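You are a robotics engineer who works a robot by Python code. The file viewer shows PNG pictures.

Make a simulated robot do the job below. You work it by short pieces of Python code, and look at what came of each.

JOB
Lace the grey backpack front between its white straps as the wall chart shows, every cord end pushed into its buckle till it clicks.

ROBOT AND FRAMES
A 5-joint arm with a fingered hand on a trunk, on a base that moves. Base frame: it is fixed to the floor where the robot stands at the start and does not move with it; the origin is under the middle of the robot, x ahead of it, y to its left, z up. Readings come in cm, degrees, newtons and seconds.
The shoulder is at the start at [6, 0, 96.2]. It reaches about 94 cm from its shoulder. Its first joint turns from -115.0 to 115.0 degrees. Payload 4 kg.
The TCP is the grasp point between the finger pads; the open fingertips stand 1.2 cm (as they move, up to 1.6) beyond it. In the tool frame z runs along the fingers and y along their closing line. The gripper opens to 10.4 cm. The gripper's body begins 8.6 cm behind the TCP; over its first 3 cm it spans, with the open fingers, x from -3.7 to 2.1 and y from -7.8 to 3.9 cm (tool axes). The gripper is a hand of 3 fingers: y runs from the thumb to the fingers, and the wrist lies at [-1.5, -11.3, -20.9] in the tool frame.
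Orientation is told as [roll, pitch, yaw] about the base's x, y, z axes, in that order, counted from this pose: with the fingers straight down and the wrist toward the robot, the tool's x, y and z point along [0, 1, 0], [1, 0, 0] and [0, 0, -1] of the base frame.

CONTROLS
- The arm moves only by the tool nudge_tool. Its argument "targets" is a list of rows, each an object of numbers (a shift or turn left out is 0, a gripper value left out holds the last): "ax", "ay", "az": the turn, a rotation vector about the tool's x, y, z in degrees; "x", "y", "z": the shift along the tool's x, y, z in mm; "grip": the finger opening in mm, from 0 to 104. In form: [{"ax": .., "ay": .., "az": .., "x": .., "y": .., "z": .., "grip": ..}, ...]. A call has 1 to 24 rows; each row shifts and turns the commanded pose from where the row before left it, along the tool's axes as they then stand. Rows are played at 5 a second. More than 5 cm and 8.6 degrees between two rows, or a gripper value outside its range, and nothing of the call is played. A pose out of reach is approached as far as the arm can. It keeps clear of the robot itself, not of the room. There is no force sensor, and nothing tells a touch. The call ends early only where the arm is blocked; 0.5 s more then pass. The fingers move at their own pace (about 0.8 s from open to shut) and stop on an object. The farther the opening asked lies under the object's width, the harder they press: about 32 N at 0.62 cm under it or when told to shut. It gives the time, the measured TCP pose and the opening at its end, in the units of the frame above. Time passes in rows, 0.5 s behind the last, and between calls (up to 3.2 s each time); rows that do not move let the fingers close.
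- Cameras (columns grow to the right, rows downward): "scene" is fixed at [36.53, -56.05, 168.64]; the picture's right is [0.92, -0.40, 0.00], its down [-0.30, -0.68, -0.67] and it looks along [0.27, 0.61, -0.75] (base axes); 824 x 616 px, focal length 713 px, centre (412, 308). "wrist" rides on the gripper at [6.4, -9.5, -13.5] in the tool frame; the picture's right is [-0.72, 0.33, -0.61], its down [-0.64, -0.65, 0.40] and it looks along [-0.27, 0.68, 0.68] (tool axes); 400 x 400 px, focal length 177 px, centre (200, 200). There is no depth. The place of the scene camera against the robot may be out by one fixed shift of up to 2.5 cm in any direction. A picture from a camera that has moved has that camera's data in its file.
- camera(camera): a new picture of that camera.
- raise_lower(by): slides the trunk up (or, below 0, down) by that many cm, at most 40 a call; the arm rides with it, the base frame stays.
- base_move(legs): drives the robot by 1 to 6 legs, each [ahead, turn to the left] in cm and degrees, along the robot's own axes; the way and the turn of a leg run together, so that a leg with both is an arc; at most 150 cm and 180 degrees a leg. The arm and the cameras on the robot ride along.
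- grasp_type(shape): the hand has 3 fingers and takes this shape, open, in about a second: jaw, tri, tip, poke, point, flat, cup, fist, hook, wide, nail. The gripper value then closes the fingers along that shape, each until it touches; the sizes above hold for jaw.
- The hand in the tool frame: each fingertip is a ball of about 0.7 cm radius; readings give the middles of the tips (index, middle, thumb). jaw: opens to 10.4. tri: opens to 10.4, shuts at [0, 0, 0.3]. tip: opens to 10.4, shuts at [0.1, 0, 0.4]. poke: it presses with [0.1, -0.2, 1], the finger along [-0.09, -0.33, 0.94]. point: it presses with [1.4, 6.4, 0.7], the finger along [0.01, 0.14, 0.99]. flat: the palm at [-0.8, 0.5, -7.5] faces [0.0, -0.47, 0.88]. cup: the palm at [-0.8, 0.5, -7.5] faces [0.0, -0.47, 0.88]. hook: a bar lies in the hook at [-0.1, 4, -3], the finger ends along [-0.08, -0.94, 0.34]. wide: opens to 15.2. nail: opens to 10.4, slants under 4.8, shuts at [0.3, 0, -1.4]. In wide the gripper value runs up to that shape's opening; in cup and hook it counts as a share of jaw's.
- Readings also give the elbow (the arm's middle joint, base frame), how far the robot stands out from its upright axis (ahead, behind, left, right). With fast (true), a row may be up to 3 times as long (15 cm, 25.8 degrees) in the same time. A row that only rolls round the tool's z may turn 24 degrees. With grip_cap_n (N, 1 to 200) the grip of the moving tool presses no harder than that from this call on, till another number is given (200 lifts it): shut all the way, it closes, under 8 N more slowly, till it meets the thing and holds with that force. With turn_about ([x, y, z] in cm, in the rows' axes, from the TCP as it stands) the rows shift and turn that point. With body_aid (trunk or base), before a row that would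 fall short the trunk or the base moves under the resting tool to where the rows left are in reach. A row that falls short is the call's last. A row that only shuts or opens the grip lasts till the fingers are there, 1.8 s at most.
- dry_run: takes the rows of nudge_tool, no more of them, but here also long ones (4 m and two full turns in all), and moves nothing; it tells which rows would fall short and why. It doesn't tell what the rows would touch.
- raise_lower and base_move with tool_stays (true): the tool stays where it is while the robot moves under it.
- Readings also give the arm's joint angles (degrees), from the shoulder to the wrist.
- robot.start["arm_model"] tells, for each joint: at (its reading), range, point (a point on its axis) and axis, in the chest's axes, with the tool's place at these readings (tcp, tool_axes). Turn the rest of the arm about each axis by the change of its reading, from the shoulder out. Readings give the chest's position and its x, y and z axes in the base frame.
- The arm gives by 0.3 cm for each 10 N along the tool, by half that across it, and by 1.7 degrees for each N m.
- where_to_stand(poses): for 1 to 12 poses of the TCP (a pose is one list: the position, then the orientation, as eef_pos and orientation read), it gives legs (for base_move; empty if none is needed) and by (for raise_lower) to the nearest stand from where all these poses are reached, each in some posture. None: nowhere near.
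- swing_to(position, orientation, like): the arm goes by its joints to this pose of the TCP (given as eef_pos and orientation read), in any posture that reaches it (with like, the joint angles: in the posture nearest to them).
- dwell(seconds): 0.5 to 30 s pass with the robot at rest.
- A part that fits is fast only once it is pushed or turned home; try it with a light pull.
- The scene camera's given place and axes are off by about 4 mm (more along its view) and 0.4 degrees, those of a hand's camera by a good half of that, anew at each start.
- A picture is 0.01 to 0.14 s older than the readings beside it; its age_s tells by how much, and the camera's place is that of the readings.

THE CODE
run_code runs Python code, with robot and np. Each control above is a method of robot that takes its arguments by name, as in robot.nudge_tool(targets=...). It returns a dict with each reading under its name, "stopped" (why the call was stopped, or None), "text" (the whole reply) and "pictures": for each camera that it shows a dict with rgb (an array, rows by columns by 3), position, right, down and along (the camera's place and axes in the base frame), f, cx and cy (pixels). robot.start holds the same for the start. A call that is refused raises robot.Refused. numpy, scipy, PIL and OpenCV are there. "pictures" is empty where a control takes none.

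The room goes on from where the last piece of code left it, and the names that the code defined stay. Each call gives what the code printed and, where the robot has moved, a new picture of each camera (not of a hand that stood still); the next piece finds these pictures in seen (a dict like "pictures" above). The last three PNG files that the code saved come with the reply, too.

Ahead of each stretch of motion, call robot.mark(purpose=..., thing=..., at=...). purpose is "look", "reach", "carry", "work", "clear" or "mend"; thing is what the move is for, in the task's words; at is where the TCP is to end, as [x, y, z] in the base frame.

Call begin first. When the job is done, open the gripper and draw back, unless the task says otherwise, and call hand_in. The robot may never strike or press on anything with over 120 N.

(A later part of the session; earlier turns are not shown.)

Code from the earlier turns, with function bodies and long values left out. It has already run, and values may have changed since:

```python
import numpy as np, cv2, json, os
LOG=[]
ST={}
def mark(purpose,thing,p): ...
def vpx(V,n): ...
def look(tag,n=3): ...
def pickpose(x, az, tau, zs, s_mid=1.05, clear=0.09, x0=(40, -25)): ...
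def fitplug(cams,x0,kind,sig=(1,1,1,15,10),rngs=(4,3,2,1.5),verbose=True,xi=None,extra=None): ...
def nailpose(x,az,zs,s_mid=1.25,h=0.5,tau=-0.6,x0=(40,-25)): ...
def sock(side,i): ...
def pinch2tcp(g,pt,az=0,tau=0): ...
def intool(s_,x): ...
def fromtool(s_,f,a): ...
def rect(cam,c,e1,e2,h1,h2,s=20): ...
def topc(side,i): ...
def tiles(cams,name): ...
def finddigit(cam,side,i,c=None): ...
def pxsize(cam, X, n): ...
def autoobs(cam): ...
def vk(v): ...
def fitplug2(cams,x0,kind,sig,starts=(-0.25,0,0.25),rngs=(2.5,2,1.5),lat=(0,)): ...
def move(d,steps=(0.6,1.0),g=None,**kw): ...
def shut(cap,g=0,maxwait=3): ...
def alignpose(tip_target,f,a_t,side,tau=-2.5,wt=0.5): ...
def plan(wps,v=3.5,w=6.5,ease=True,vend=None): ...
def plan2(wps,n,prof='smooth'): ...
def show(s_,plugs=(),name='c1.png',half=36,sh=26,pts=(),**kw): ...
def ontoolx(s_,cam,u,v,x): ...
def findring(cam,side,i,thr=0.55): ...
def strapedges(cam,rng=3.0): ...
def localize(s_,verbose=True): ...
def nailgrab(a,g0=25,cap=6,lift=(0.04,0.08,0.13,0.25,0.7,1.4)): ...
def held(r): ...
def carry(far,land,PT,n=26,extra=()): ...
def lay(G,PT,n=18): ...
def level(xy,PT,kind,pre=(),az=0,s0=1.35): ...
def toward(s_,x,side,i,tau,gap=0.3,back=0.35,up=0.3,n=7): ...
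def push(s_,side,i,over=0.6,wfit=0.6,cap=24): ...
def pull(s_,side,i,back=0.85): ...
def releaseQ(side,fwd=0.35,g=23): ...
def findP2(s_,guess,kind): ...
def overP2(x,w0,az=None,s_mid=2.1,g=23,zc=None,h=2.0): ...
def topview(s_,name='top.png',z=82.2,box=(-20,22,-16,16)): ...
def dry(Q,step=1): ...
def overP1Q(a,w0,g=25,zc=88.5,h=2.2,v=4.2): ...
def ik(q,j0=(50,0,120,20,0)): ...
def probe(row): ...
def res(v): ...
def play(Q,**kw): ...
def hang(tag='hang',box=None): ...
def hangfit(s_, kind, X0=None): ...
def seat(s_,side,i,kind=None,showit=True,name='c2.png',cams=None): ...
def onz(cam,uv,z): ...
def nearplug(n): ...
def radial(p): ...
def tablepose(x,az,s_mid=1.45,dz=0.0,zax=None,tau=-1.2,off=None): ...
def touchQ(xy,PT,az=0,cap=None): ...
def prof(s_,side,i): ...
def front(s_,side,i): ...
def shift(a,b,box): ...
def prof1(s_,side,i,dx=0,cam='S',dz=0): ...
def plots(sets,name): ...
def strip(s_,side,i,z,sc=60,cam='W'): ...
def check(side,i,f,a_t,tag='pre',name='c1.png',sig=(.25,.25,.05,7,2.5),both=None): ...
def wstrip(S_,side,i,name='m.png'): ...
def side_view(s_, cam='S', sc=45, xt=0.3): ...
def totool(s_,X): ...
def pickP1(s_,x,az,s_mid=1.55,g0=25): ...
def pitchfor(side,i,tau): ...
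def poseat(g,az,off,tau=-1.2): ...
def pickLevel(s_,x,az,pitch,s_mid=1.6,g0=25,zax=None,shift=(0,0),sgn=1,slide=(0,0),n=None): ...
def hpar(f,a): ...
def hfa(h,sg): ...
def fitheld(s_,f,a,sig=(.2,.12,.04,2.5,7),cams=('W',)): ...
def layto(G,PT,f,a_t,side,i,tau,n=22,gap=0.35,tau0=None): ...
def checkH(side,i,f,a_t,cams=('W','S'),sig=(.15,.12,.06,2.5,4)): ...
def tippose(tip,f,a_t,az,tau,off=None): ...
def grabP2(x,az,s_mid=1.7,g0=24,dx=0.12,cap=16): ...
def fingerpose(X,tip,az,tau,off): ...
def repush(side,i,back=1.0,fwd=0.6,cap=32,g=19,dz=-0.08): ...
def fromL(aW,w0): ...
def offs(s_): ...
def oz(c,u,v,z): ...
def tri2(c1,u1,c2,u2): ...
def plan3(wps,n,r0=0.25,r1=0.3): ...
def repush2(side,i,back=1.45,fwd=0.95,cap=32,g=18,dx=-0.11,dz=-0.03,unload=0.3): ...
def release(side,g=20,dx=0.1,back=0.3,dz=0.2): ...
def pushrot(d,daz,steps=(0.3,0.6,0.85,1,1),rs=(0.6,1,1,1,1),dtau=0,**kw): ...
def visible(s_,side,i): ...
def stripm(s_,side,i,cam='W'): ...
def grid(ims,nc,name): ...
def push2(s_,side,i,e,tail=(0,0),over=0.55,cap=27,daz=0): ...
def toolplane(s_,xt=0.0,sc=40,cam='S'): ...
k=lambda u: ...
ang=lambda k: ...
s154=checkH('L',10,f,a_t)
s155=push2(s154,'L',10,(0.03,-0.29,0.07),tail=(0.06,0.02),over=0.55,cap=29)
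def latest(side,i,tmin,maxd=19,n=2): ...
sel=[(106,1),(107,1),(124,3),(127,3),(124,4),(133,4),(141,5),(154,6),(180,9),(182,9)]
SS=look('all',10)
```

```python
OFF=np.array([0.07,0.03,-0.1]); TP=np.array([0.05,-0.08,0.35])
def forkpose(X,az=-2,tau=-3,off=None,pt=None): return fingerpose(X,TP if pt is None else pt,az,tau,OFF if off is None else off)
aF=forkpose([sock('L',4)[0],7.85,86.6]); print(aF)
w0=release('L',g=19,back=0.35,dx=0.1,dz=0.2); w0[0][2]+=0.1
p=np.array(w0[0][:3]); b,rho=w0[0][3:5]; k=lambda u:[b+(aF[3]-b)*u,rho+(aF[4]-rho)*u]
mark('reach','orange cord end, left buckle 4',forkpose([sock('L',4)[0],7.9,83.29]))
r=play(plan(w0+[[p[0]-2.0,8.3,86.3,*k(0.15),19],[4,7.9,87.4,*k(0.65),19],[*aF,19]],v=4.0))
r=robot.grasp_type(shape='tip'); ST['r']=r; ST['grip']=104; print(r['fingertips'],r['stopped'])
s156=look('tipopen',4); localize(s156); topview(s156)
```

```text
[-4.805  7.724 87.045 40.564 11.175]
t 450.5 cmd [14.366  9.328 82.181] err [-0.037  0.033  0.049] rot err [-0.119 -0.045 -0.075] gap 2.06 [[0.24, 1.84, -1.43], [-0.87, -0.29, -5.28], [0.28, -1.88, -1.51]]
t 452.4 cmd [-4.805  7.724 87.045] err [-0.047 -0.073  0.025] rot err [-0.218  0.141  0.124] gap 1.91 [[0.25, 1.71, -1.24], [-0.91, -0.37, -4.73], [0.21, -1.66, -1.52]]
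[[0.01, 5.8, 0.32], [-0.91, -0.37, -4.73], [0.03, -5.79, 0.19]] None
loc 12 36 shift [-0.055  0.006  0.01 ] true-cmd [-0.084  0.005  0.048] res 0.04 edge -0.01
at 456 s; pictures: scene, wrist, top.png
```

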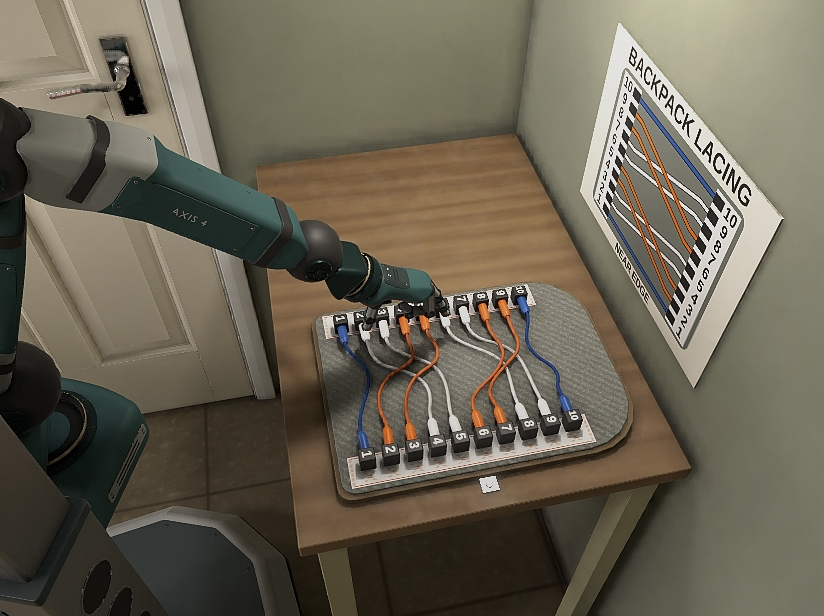

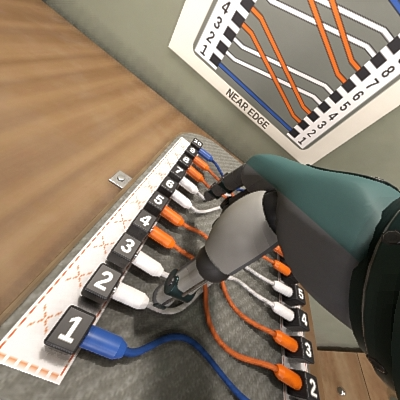

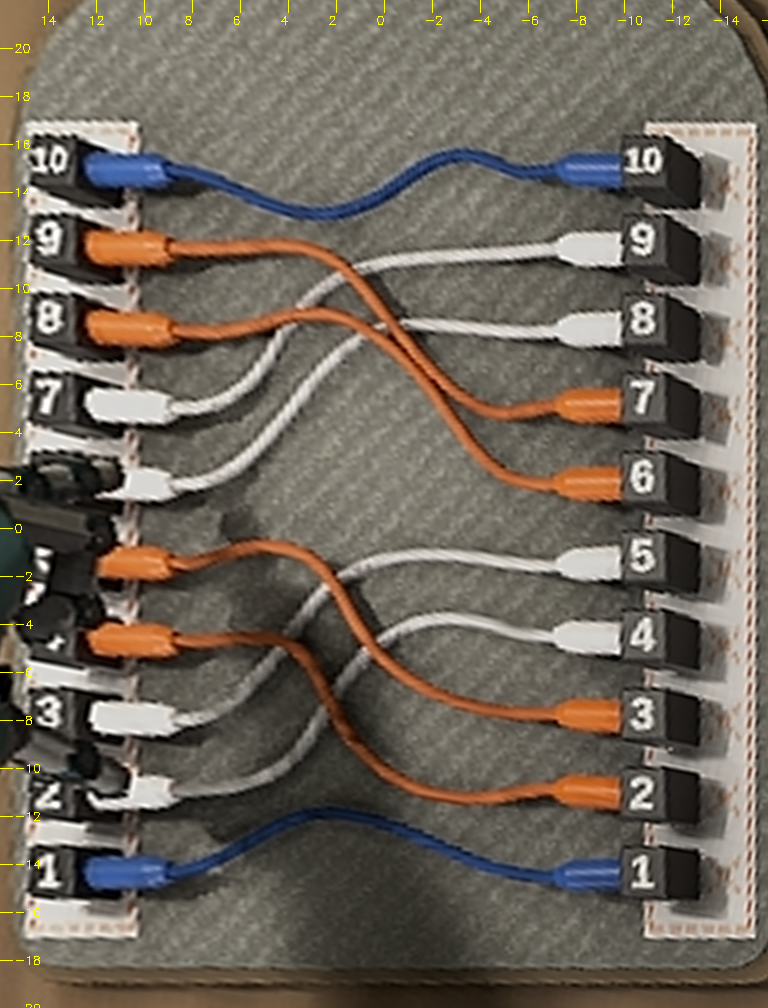

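```python
OFF=np.array([-0.03,0.02,0.0]); KIND='o'; THING='orange cord'
S4=sock('L',4); Y=S4[1]-0.1-2.95
Q=[[*forkpose([S4[0],Y-0.05,z]),15] for z in (86.5,86.25,85.8,85.0,84.1,83.5,83.29)]
r=play(Q); s157=look('forkL4',4); localize(s157); print(s157['T'],S4)
show(s157,[np.r_[S4-[0,0.1,0],90,0]]); grid([stripm(s157,'L',i) for i in (4,3,2,1)],2,'m.png')
```

```text
t 460.0 cmd [-4.705  7.797 83.635] err [ 0.057 -0.045  0.045] rot err [-0.218  0.09   0.124] gap 1.38 [[0.22, 0.09, 0.0], [-0.92, -0.4, -5.11], [-0.02, -0.8, -0.14]]
loc 11 37 shift [-0.058 -0.057 -0.032] true-cmd [-0.067 -0.09   0.012] res 0.04 edge -0.02
[[-4.675  7.922 83.679]
 [-5.5    6.168 88.568]
 [-5.579  7.701 83.739]] [-4.794 11.013 83.294]
at 460 s; pictures: scene, wrist, c1.png, m.png
```

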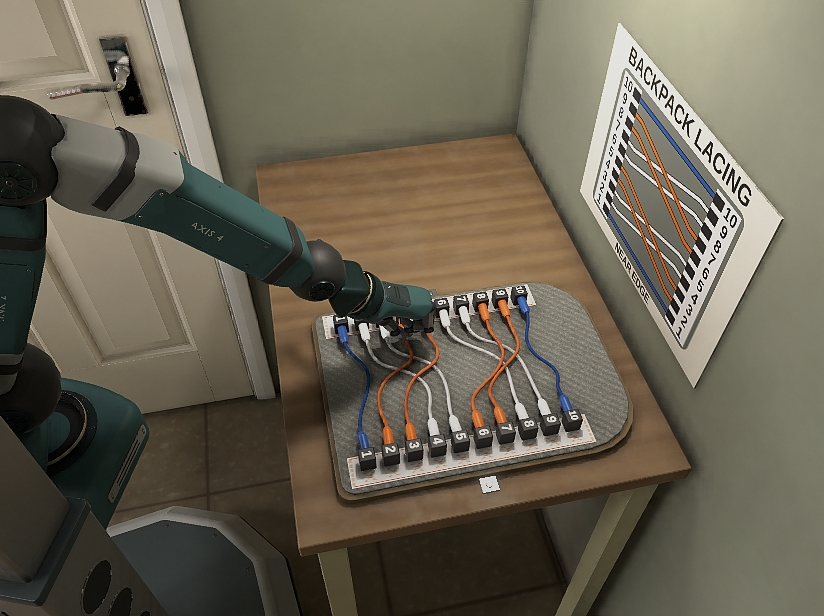

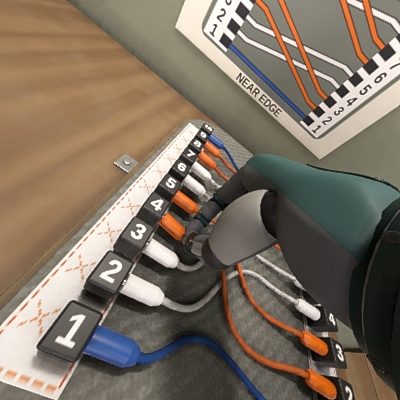

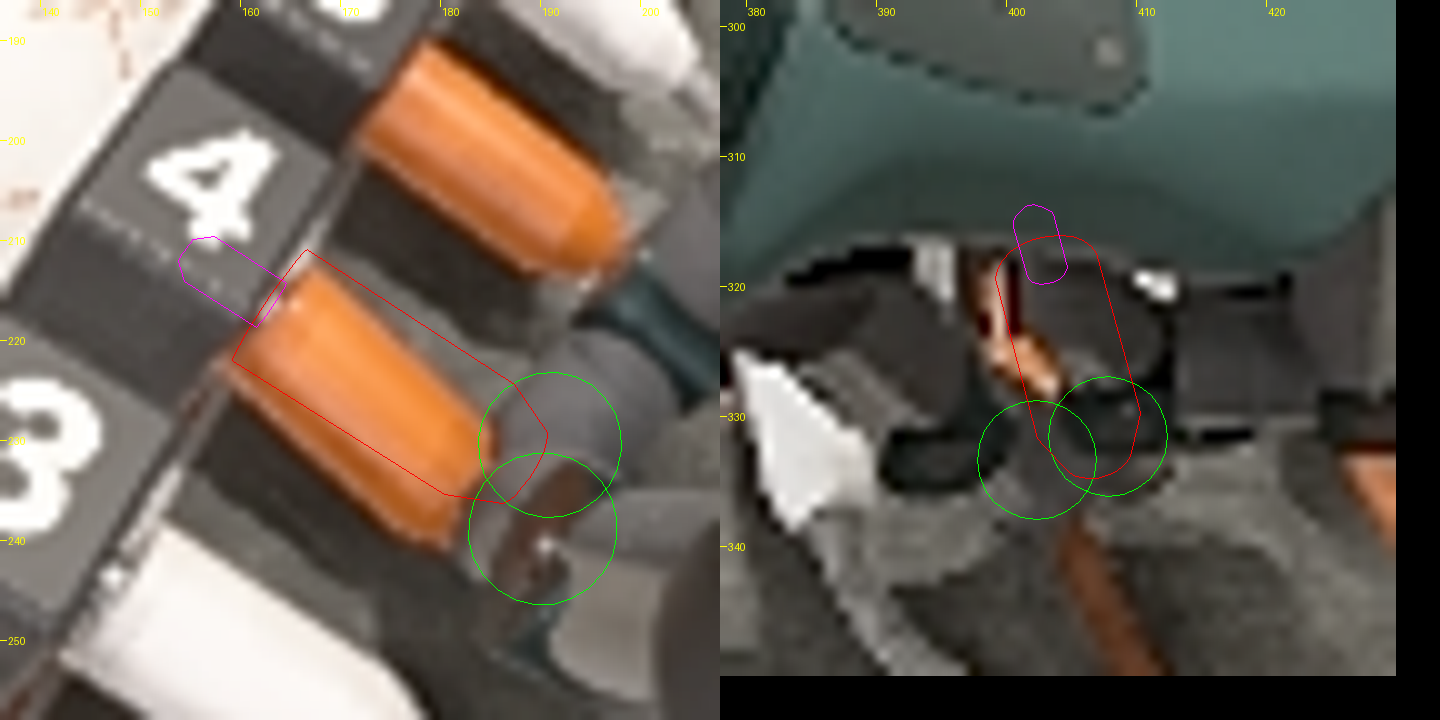

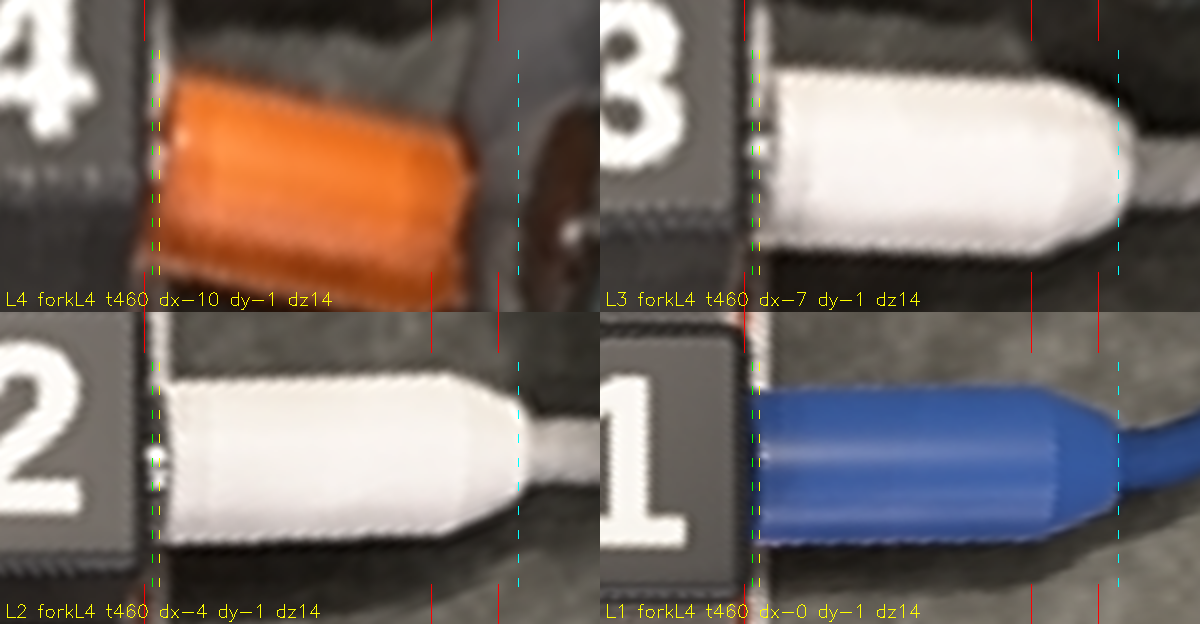

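```python
for k in (26,27,30,31,32,33): print(k,LOG[k]['r']['finger_gap'],LOG[k]['r']['fingertips'])
mark('mend','orange cord end, left buckle 4',forkpose([S4[0],Y-0.05,84.8]))
r=play([[*forkpose([S4[0],Y-0.05,z]),15] for z in (83.8,84.5,84.8)])
s158=look('forkup',4); localize(s158); print(s158['T'])
show(s158,[np.r_[S4-[0,0.1,0],90,0]]); grid([stripm(s158,'L',i) for i in (5,4,3,2)],2,'m.png'); grid([toolplane(s158),toolplane(s157)],2,'m2.png')
```

```text
26 2.94 [[0.08, 1.87, 0.27], [-0.91, -0.42, -4.82], [-0.01, -2.09, 0.16]]
27 0.64 [[0.12, 0.74, 0.43], [-0.91, -0.37, -5.17], [-0.08, -1.55, 0.28]]
30 0.0 [[0.13, 0.39, 0.45], [-0.85, -0.56, -5.2], [-0.01, -0.81, 0.29]]
31 0.0 [[0.2, 0.13, 0.43], [-0.94, -0.3, -5.79], [-0.39, -0.37, 0.2]]
32 2.67 [[0.0, 2.0, 0.47], [-0.87, -0.41, -4.64], [0.06, -2.05, 0.28]]
33 0.54 [[0.12, 0.68, 0.41], [-0.87, -0.34, -5.13], [0.01, -1.11, 0.16]]
t 461.1 cmd [-4.705  7.797 85.145] err [ 0.032 -0.019  0.015] rot err [-0.218  0.09   0.124] gap 1.37 [[0.0, 1.37, 0.44], [-0.78, -0.43, -4.89], [-0.04, -1.48, 0.31]]
loc 11 35 shift [-0.038  0.01  -0.061] true-cmd [-0.04   0.007 -0.065] res 0.03 edge -0.02
[[-3.352  7.808 84.717]
 [-5.481  6.433 89.8  ]
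 [-6.205  7.859 84.688]]
forkup view dir in tool [-0.53 -0.07 -0.85] [[0.0, 1.37, 0.44], [-0.78, -0.43, -4.89], [-0.04, -1.48, 0.31]]
forkL4 view dir in tool [-0.52 -0.06 -0.85] [[0.22, 0.09, 0.0], [-0.92, -0.4, -5.11], [-0.02, -0.8, -0.14]]
at 461 s; pictures: scene, wrist, c1.png, m.png, m2.png
```

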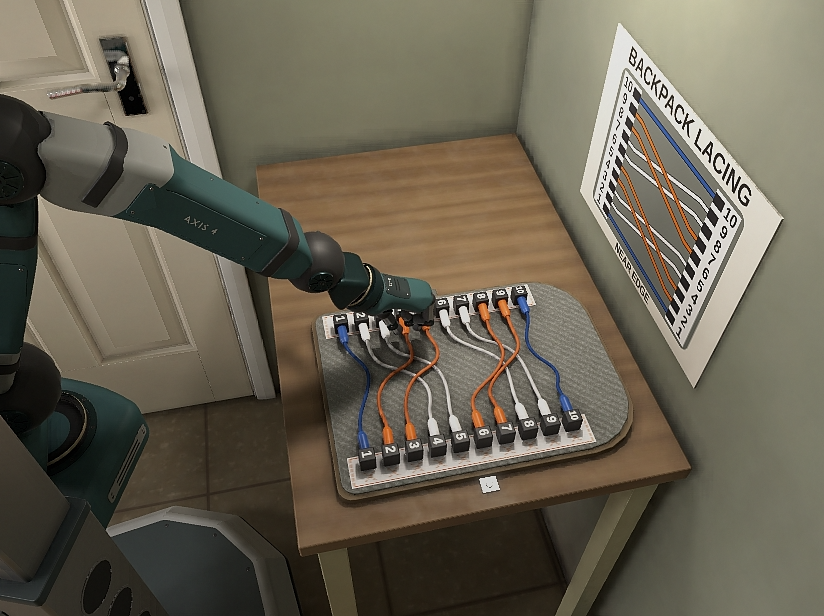

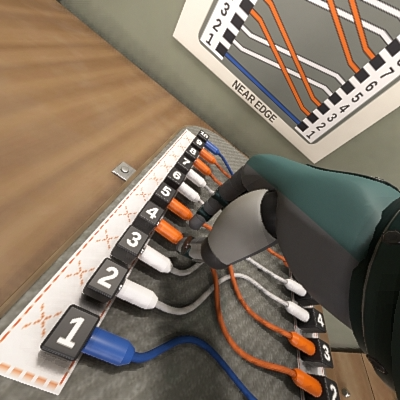

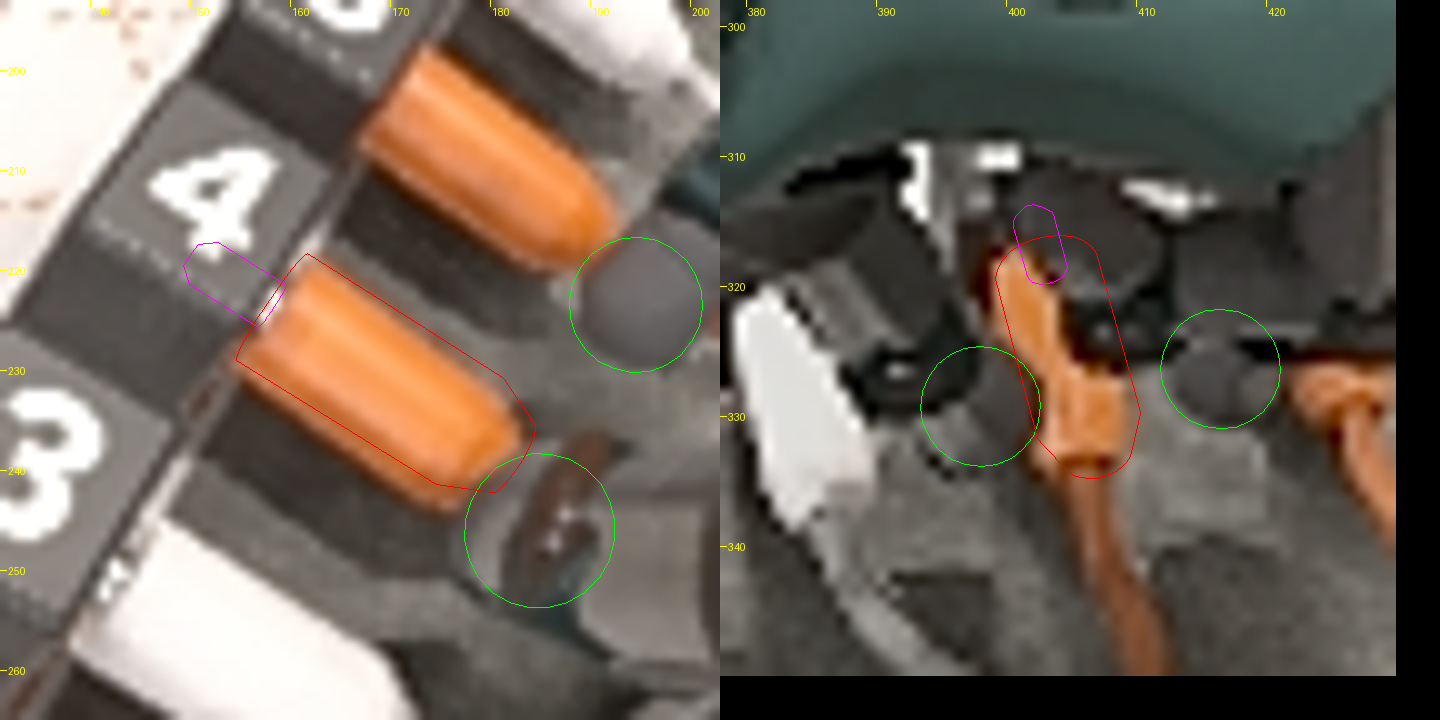

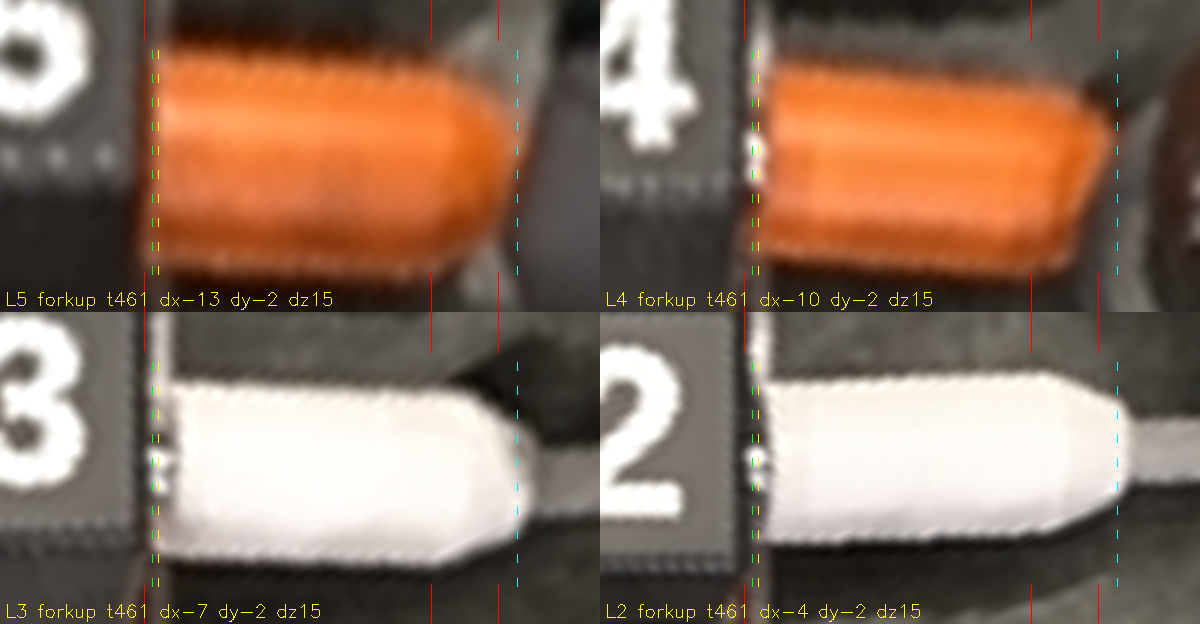

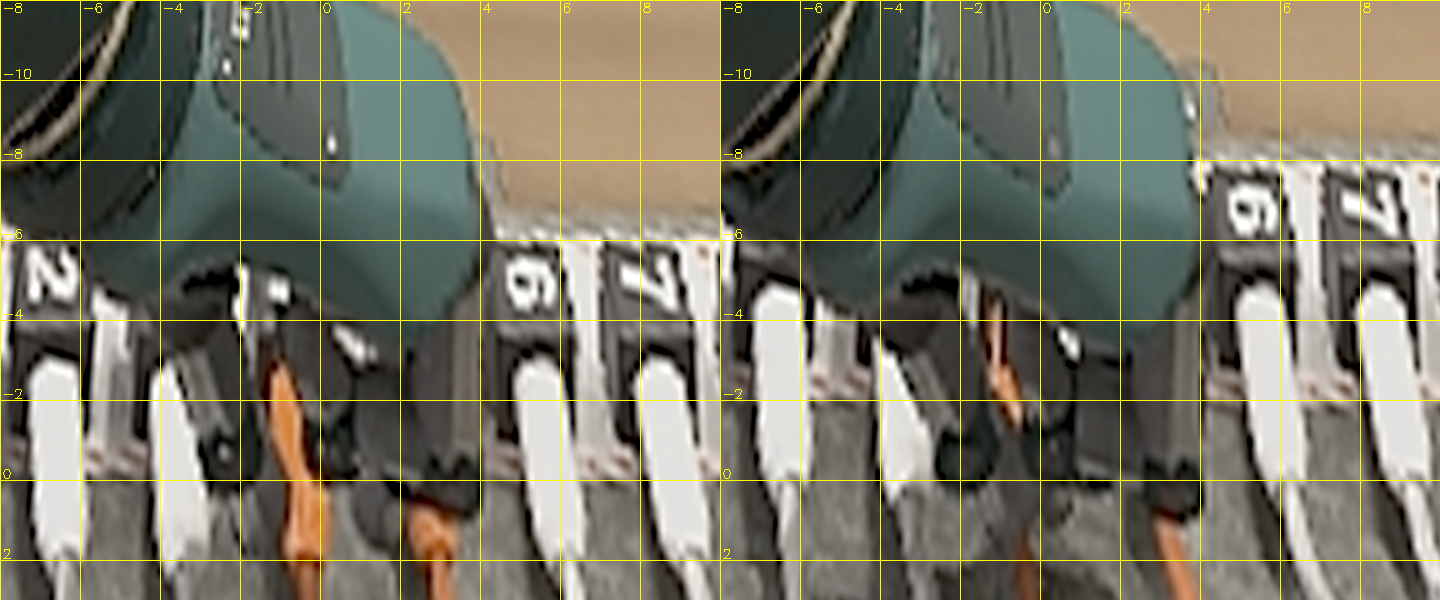

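```python
OFF=np.array([-0.04,-0.02,-0.04]); TP=np.array([-0.02,-0.055,0.375])
mark('reach','orange cord end, left buckle 4',forkpose([S4[0],Y-0.05,83.27],az=-0.5))
r=play([[*forkpose([S4[0],Y-0.05,z],az=-0.5),15] for z in (84.3,83.7,83.36,83.27)])
s159=look('forkL4b',4); localize(s159); print(s159['T'])
show(s159,[np.r_[S4-[0,0.1,0],90,0]]); grid([stripm(s159,'L',i) for i in (5,4,3,2)],2,'m.png')
```

```text
t 462.1 cmd [-4.719  7.912 83.687] err [0.095 0.079 0.043] rot err [0.094 0.148 0.062] gap 1.46 [[0.0, 1.37, 0.44], [-0.79, -0.32, -4.75], [-0.04, -1.48, 0.31]]
loc 11 35 shift [-0.023 -0.004 -0.028] true-cmd [-0.051  0.032 -0.02 ] res 0.04 edge -0.03
[[-3.379  7.976 83.302]
 [-5.344  6.647 88.28 ]
 [-6.232  7.955 83.279]]
at 462 s; pictures: scene, wrist, c1.png, m.png
```

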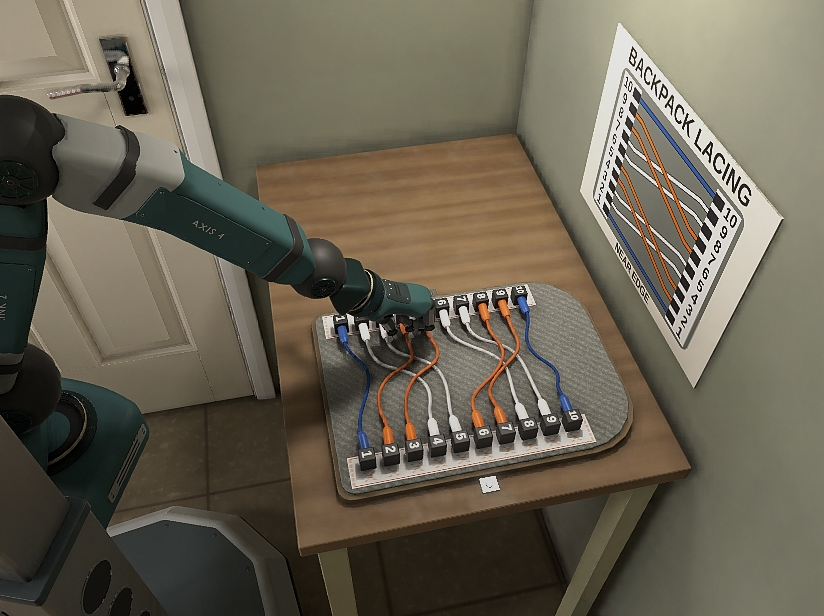

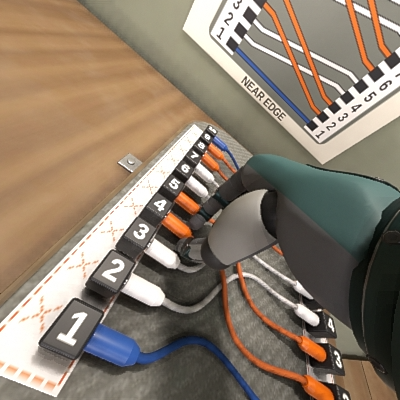

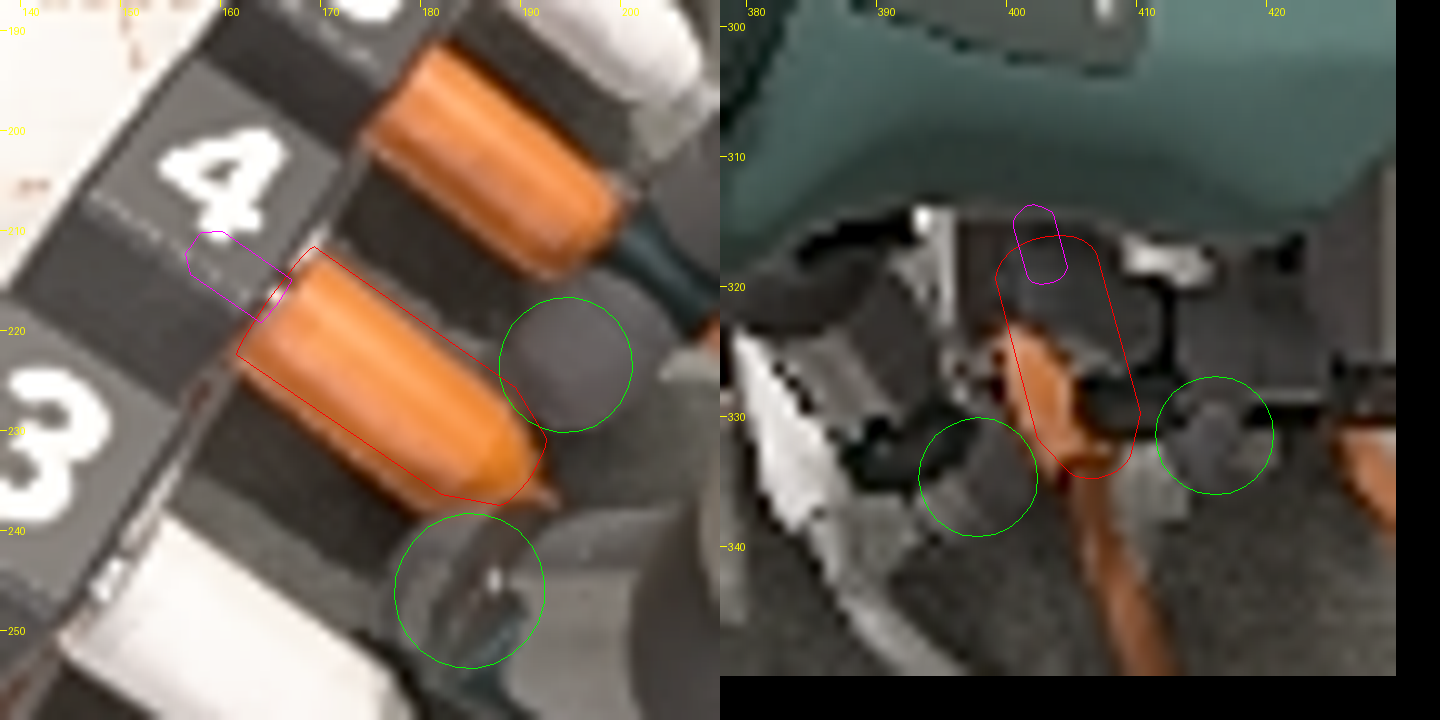

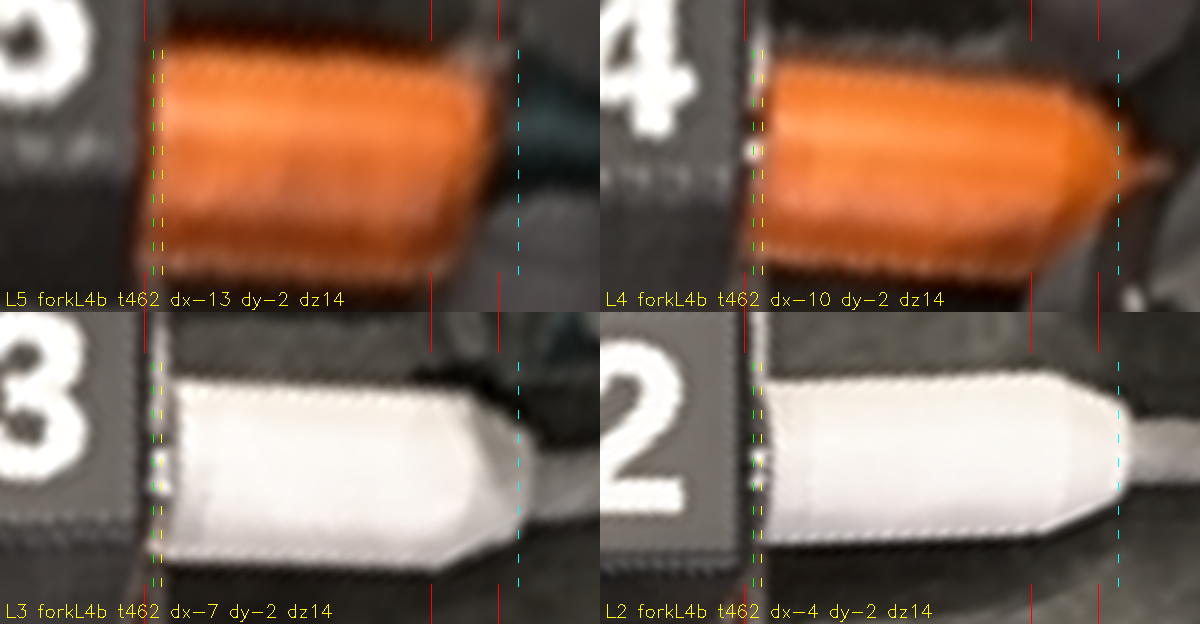

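```python
X0=np.array([S4[0]+0.02,Y-0.05,83.27])
mark('work','orange cord end, left buckle 4',forkpose(X0+[0,0.65,0],az=-0.5))
r=play([[*forkpose(X0+[0,dy,0],az=-0.5),0] for dy in (0,0,0.15,0.4,0.6,0.66)],grip_cap_n=22)
s160=look('pressL4',4); localize(s160); print(s160['T'])
show(s160,[np.r_[S4,90,0]]); grid([stripm(s159,'L',4),stripm(s160,'L',4)],2,'m.png')
```

```text
t 464.3 cmd [-4.699  8.568 83.687] err [ 0.186 -0.413  0.153] rot err [-0.042  0.084  0.348] gap 0.26 [[0.12, 0.72, 0.42], [-0.81, -0.31, -5.82], [-0.19, -0.91, 0.21]]
loc 11 33 shift [-0.028 -0.103 -0.031] true-cmd [ 0.017 -0.411  0.072] res 0.05 edge -0.03
[[-3.938  8.315 83.396]
 [-5.322  6.67  89.417]
 [-5.58   8.008 83.48 ]]
at 464 s; pictures: scene, wrist, c1.png, m.png
```

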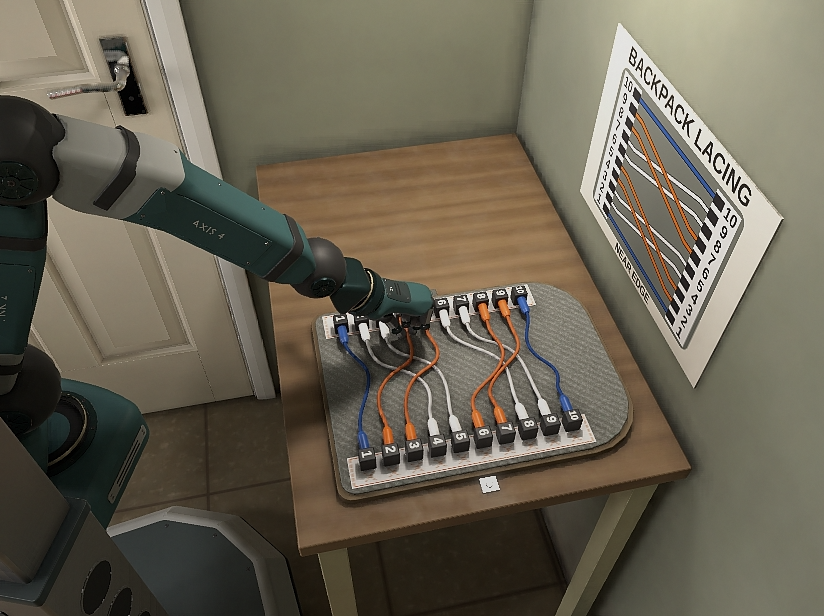

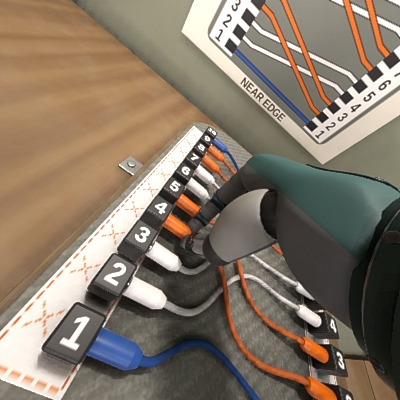

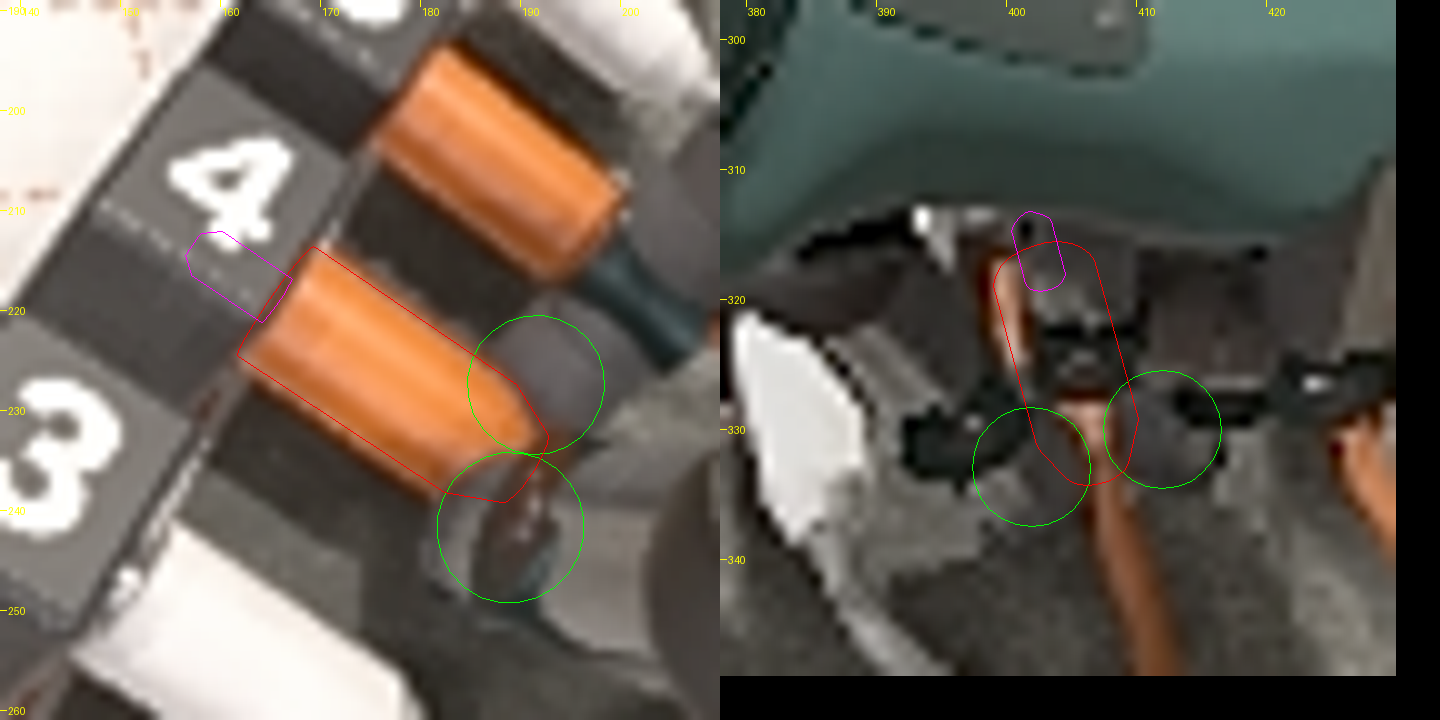

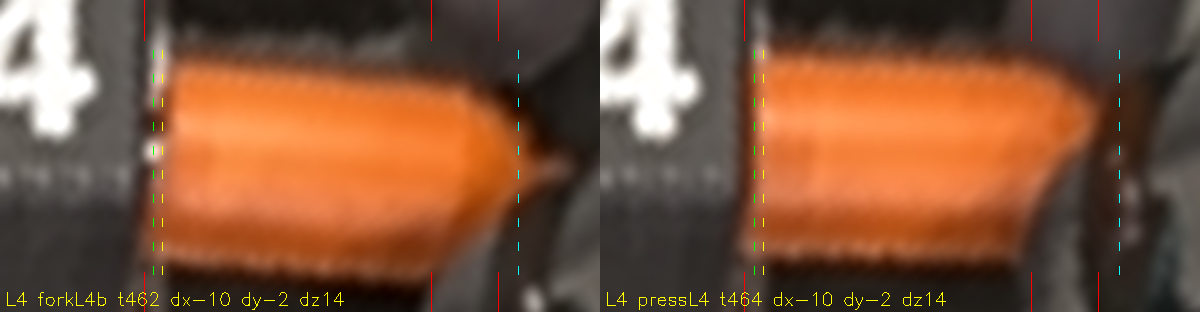

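```python
NAMES={'L':'blue white white orange orange white white orange orange blue'.split(),'R':'blue orange orange white white orange orange white white blue'.split()}
FK={'X':X0.copy(),'side':'L','i':4,'az':-0.5}
def name(side,i): return '%s cord end, %s buckle %d'%(NAMES[side][i-1],'left' if side=='L' else 'right',i)
def forktarget(side,i,gap):
    sg=1 if side=='L' else -1; S_=sock(side,i); return np.array([S_[0]+0.02,S_[1]-sg*(gap+3.0),83.25])
def letgo():
    sg=1 if FK['side']=='L' else -1; X=FK['X']; az=FK['az']
    return [[*forkpose(X+d,az),15] for d in ([0,sg*0.3,0],[0,sg*0.05,0.05],[0,-sg*0.05,0.7])]
def press(side,i,gap,X1,over=0.56,az=-0.5,wig=0.0):
    s1=look('fork'+side+str(i),4); localize(s1); T=s1['T']; d=np.linalg.norm(T[0]-T[2]); e=(T[0]+T[2])/2-X1; print('apart',round(d,2),'centre err',e)
    FK.update(X=X1.copy(),side=side,i=i,az=az,s1=s1)
    if d<2.55 or np.abs(e).max()>0.25: print('NOT PRESSED'); return s1,s1
    X=X1-e*[0.8,0.8,0.8]; FK['X']=X; sg=1 if side=='L' else -1; D=gap+over
    mark('work',name(side,i),forkpose(X+[0,sg*D,0],az))
    r=play([[*forkpose(X+[0,sg*D*k,z],az),0] for k,z in ((0,0),(0,0),(0.25,0),(0.62,0),(0.92,0),(1,wig))],grip_cap_n=22)
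    s2=look('press'+side+str(i),4); localize(s2); print('force',round(-sg*((s2['p']-s2['cmd'][0])-(s1['p']-s1['cmd'][0]))[1]/0.015,1),s2['T'][[0,2]])
    return s1,s2
def hop(side,i,gap,**kw):
    X0=FK['X']; X1=forktarget(side,i,gap); az=FK['az']; sg=1 if side=='L' else -1
    mark('reach',name(side,i),forkpose(X1,az))
    Q=letgo()+[[*forkpose([*(X0+(X1-X0)*u)[:2],z],az),15] for u,z in ((0.1,84.8),(0.5,85.15),(0.9,84.85),(1,84.1),(1,83.5),(1,83.25))]
    play(Q); return press(side,i,gap,X1,az=az,**kw)
OFF=np.array([-0.05,0.02,-0.02])
a1,a2=hop('L',3,0.2)
grid([stripm(a1,'L',3),stripm(a2,'L',3),stripm(a2,'L',4),stripm(a2,'L',2)],2,'m.png')
```

```text
t 466.3 cmd [-7.901  7.776 83.647] err [-0.056  0.017 -0.137] rot err [ 0.006  0.017 -0.048] gap 1.64 [[0.07, 1.49, 0.35], [-0.9, -0.42, -4.66], [0.0, -1.58, 0.37]]
loc 10 38 shift [-0.07  -0.013  0.033] true-cmd [-0.12  -0.02  -0.004] res 0.05 edge 0.02
apart 3.07 centre err [-0.06   0.012  0.037]
t 468.2 cmd [-7.853  8.522 83.617] err [ 0.01  -0.431 -0.017] rot err [-0.13  -0.157  0.237] gap 0.2 [[0.16, 0.74, 0.42], [-0.91, -0.25, -5.59], [-0.18, -0.81, 0.33]]
loc 10 39 shift [-0.009 -0.085 -0.044] true-cmd [-0.036 -0.509  0.023] res 0.04 edge -0.02
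force 32.6 [[-7.126  8.212 83.284]
 [-8.68   7.883 83.247]]
at 468 s; pictures: scene, wrist, m.png
```

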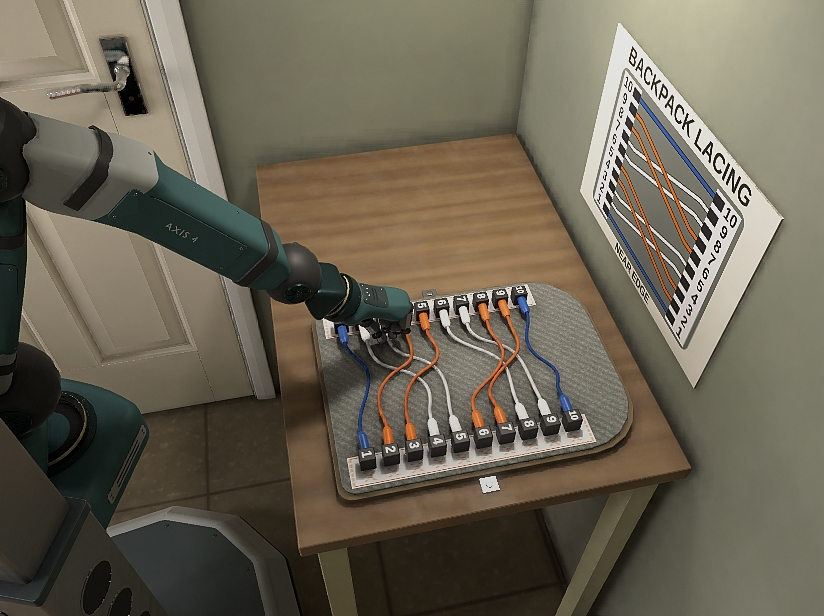

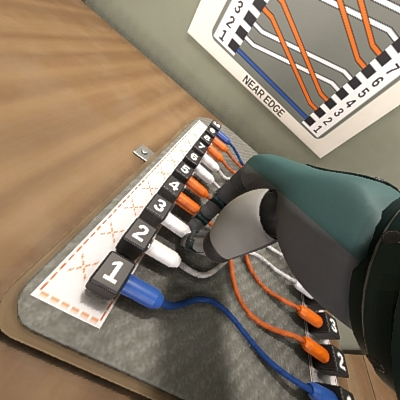

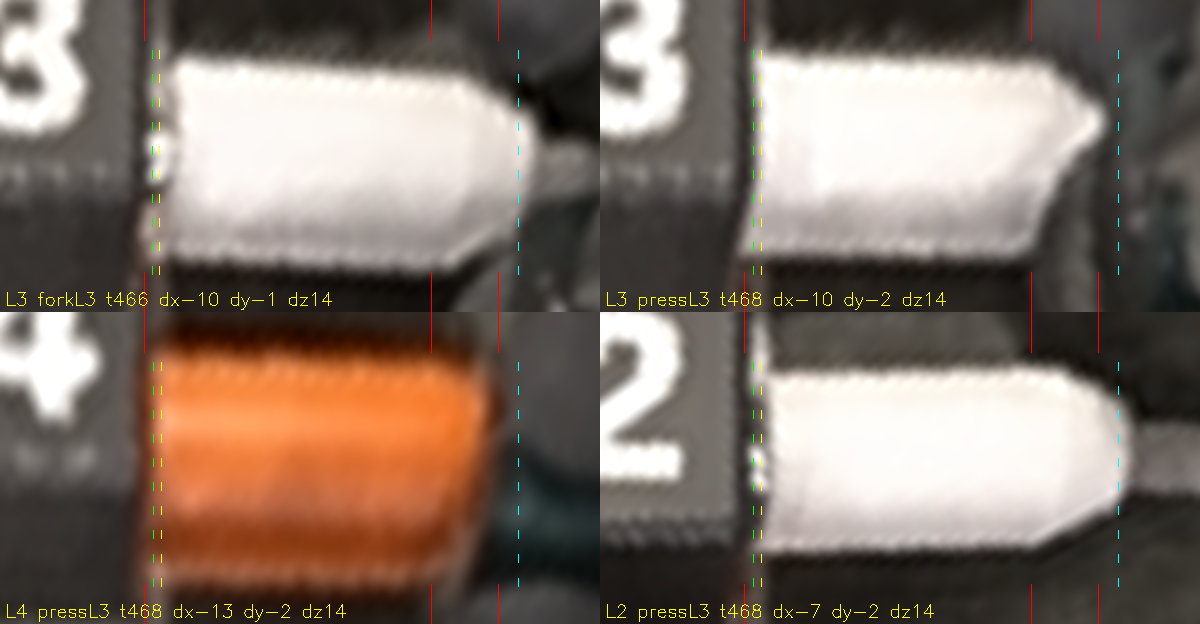

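```python
OFF=np.array([-0.1,0.0,-0.01])
b1,b2=hop('L',2,0.14)
grid([stripm(b1,'L',2),stripm(b2,'L',2),stripm(b2,'L',3),stripm(b2,'L',1)],2,'m.png')
```

```text
t 470.3 cmd [-11.064   7.858  83.637] err [ 0.083  0.022 -0.027] rot err [ 0.018 -0.05  -0.148] gap 1.56 [[0.1, 1.39, 0.43], [-0.74, -0.39, -4.85], [0.01, -1.62, 0.28]]
loc 9 39 shift [-0.036  0.006  0.004] true-cmd [-0.047  0.016 -0.007] res 0.07 edge -0.16
apart 3.02 centre err [-0.008  0.087  0.028]
t 472.2 cmd [-11.058   8.485  83.614] err [ 0.085 -0.338  0.196] rot err [0.165 0.136 0.275] gap 0.21 [[0.11, 0.91, 0.43], [-0.77, -0.36, -5.66], [-0.22, -0.78, 0.24]]
loc 9 38 shift [-0.102 -0.026 -0.086] true-cmd [-0.029 -0.363  0.051] res 0.08 edge -0.11
force 25.2 [[-10.155   8.275  83.301]
 [-11.855   7.944  83.359]]
at 472 s; pictures: scene, wrist, m.png
```

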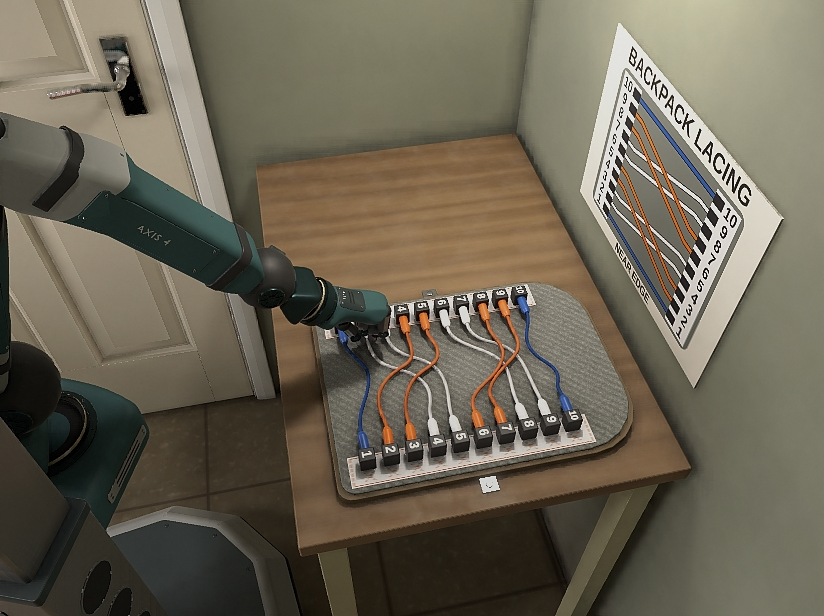

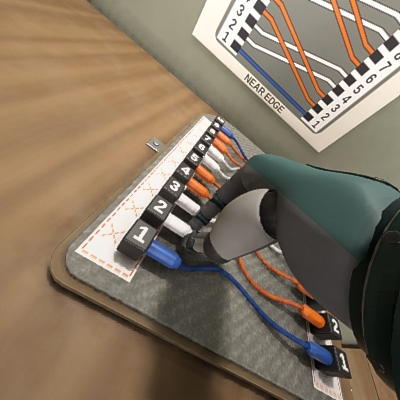

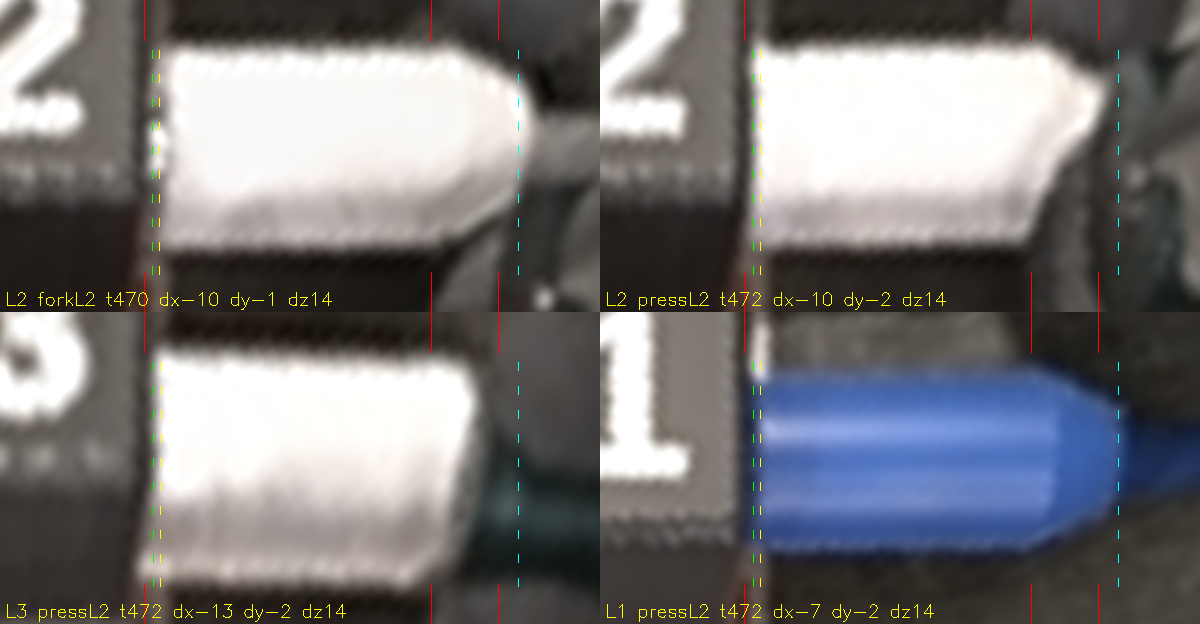

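```python
Xa=FK['X']; X1=forktarget('R',2,0.1); az=FK['az']; Q0=letgo()
OFF=np.array([-0.02,0.06,-0.03])
mark('reach',name('R',2),forkpose(X1,az))
Q=Q0+[[*forkpose([*(Xa+(X1-Xa)*u)[:2],z],az),15] for u,z in ((0.05,84.9),(0.2,85.5),(0.42,85.8),(0.65,85.8),(0.85,85.5),(0.97,84.9),(1,84.1),(1,83.5),(1,83.25))]
print(np.round([ik(q) for q in Q[::4]])); dry(Q)
play(Q); c1_,c2_=press('R',2,0.1,X1,over=0.58)
grid([stripm(c1_,'R',2),stripm(c2_,'R',2),stripm(c1_,'R',1),stripm(c2_,'R',1),stripm(c1_,'R',2,'S'),stripm(c2_,'R',2,'S')],2,'m.png')
```

```text
[[ 60.   7. 135.  -3.  11.]
 [ 64.   3. 134.   2.   6.]
 [ 78.   5. 134.   1. -11.]]
every row is in reach
fingertips at the last pose, as now bent (base frame): [[56.3, -5.4, 83.3], [54.7, -5.2, 89.2], [54.5, -5.4, 83.4]]
t 475.1 cmd [-11.179  -7.878  83.651] err [ 0.024  0.038 -0.011] rot err [ 0.403  0.04  -0.004] gap 1.57 [[0.04, 1.47, 0.36], [-0.96, -0.33, -4.66], [-0.01, -1.59, 0.28]]
loc 4 12 shift [-0.094 -0.065 -0.068] true-cmd [-0.114 -0.009 -0.088] res 0.06 edge -0.23
apart 3.06 centre err [-0.104 -0.028 -0.008]
t 477.2 cmd [-11.096  -8.532  83.657] err [0.058 0.358 0.133] rot err [-0.036  0.056 -0.246] gap 0.42 [[0.28, 0.8, 0.43], [-0.91, -0.18, -5.85], [0.17, -0.87, 0.35]]
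loc 4 11 shift [-0.111  0.036 -0.074] true-cmd [-0.075  0.391 -0.042] res 0.09 edge -0.07
force 26.7 [[-10.349  -7.93   83.189]
 [-12.022  -8.02   83.201]]
at 477 s; pictures: scene, wrist, m.png
```

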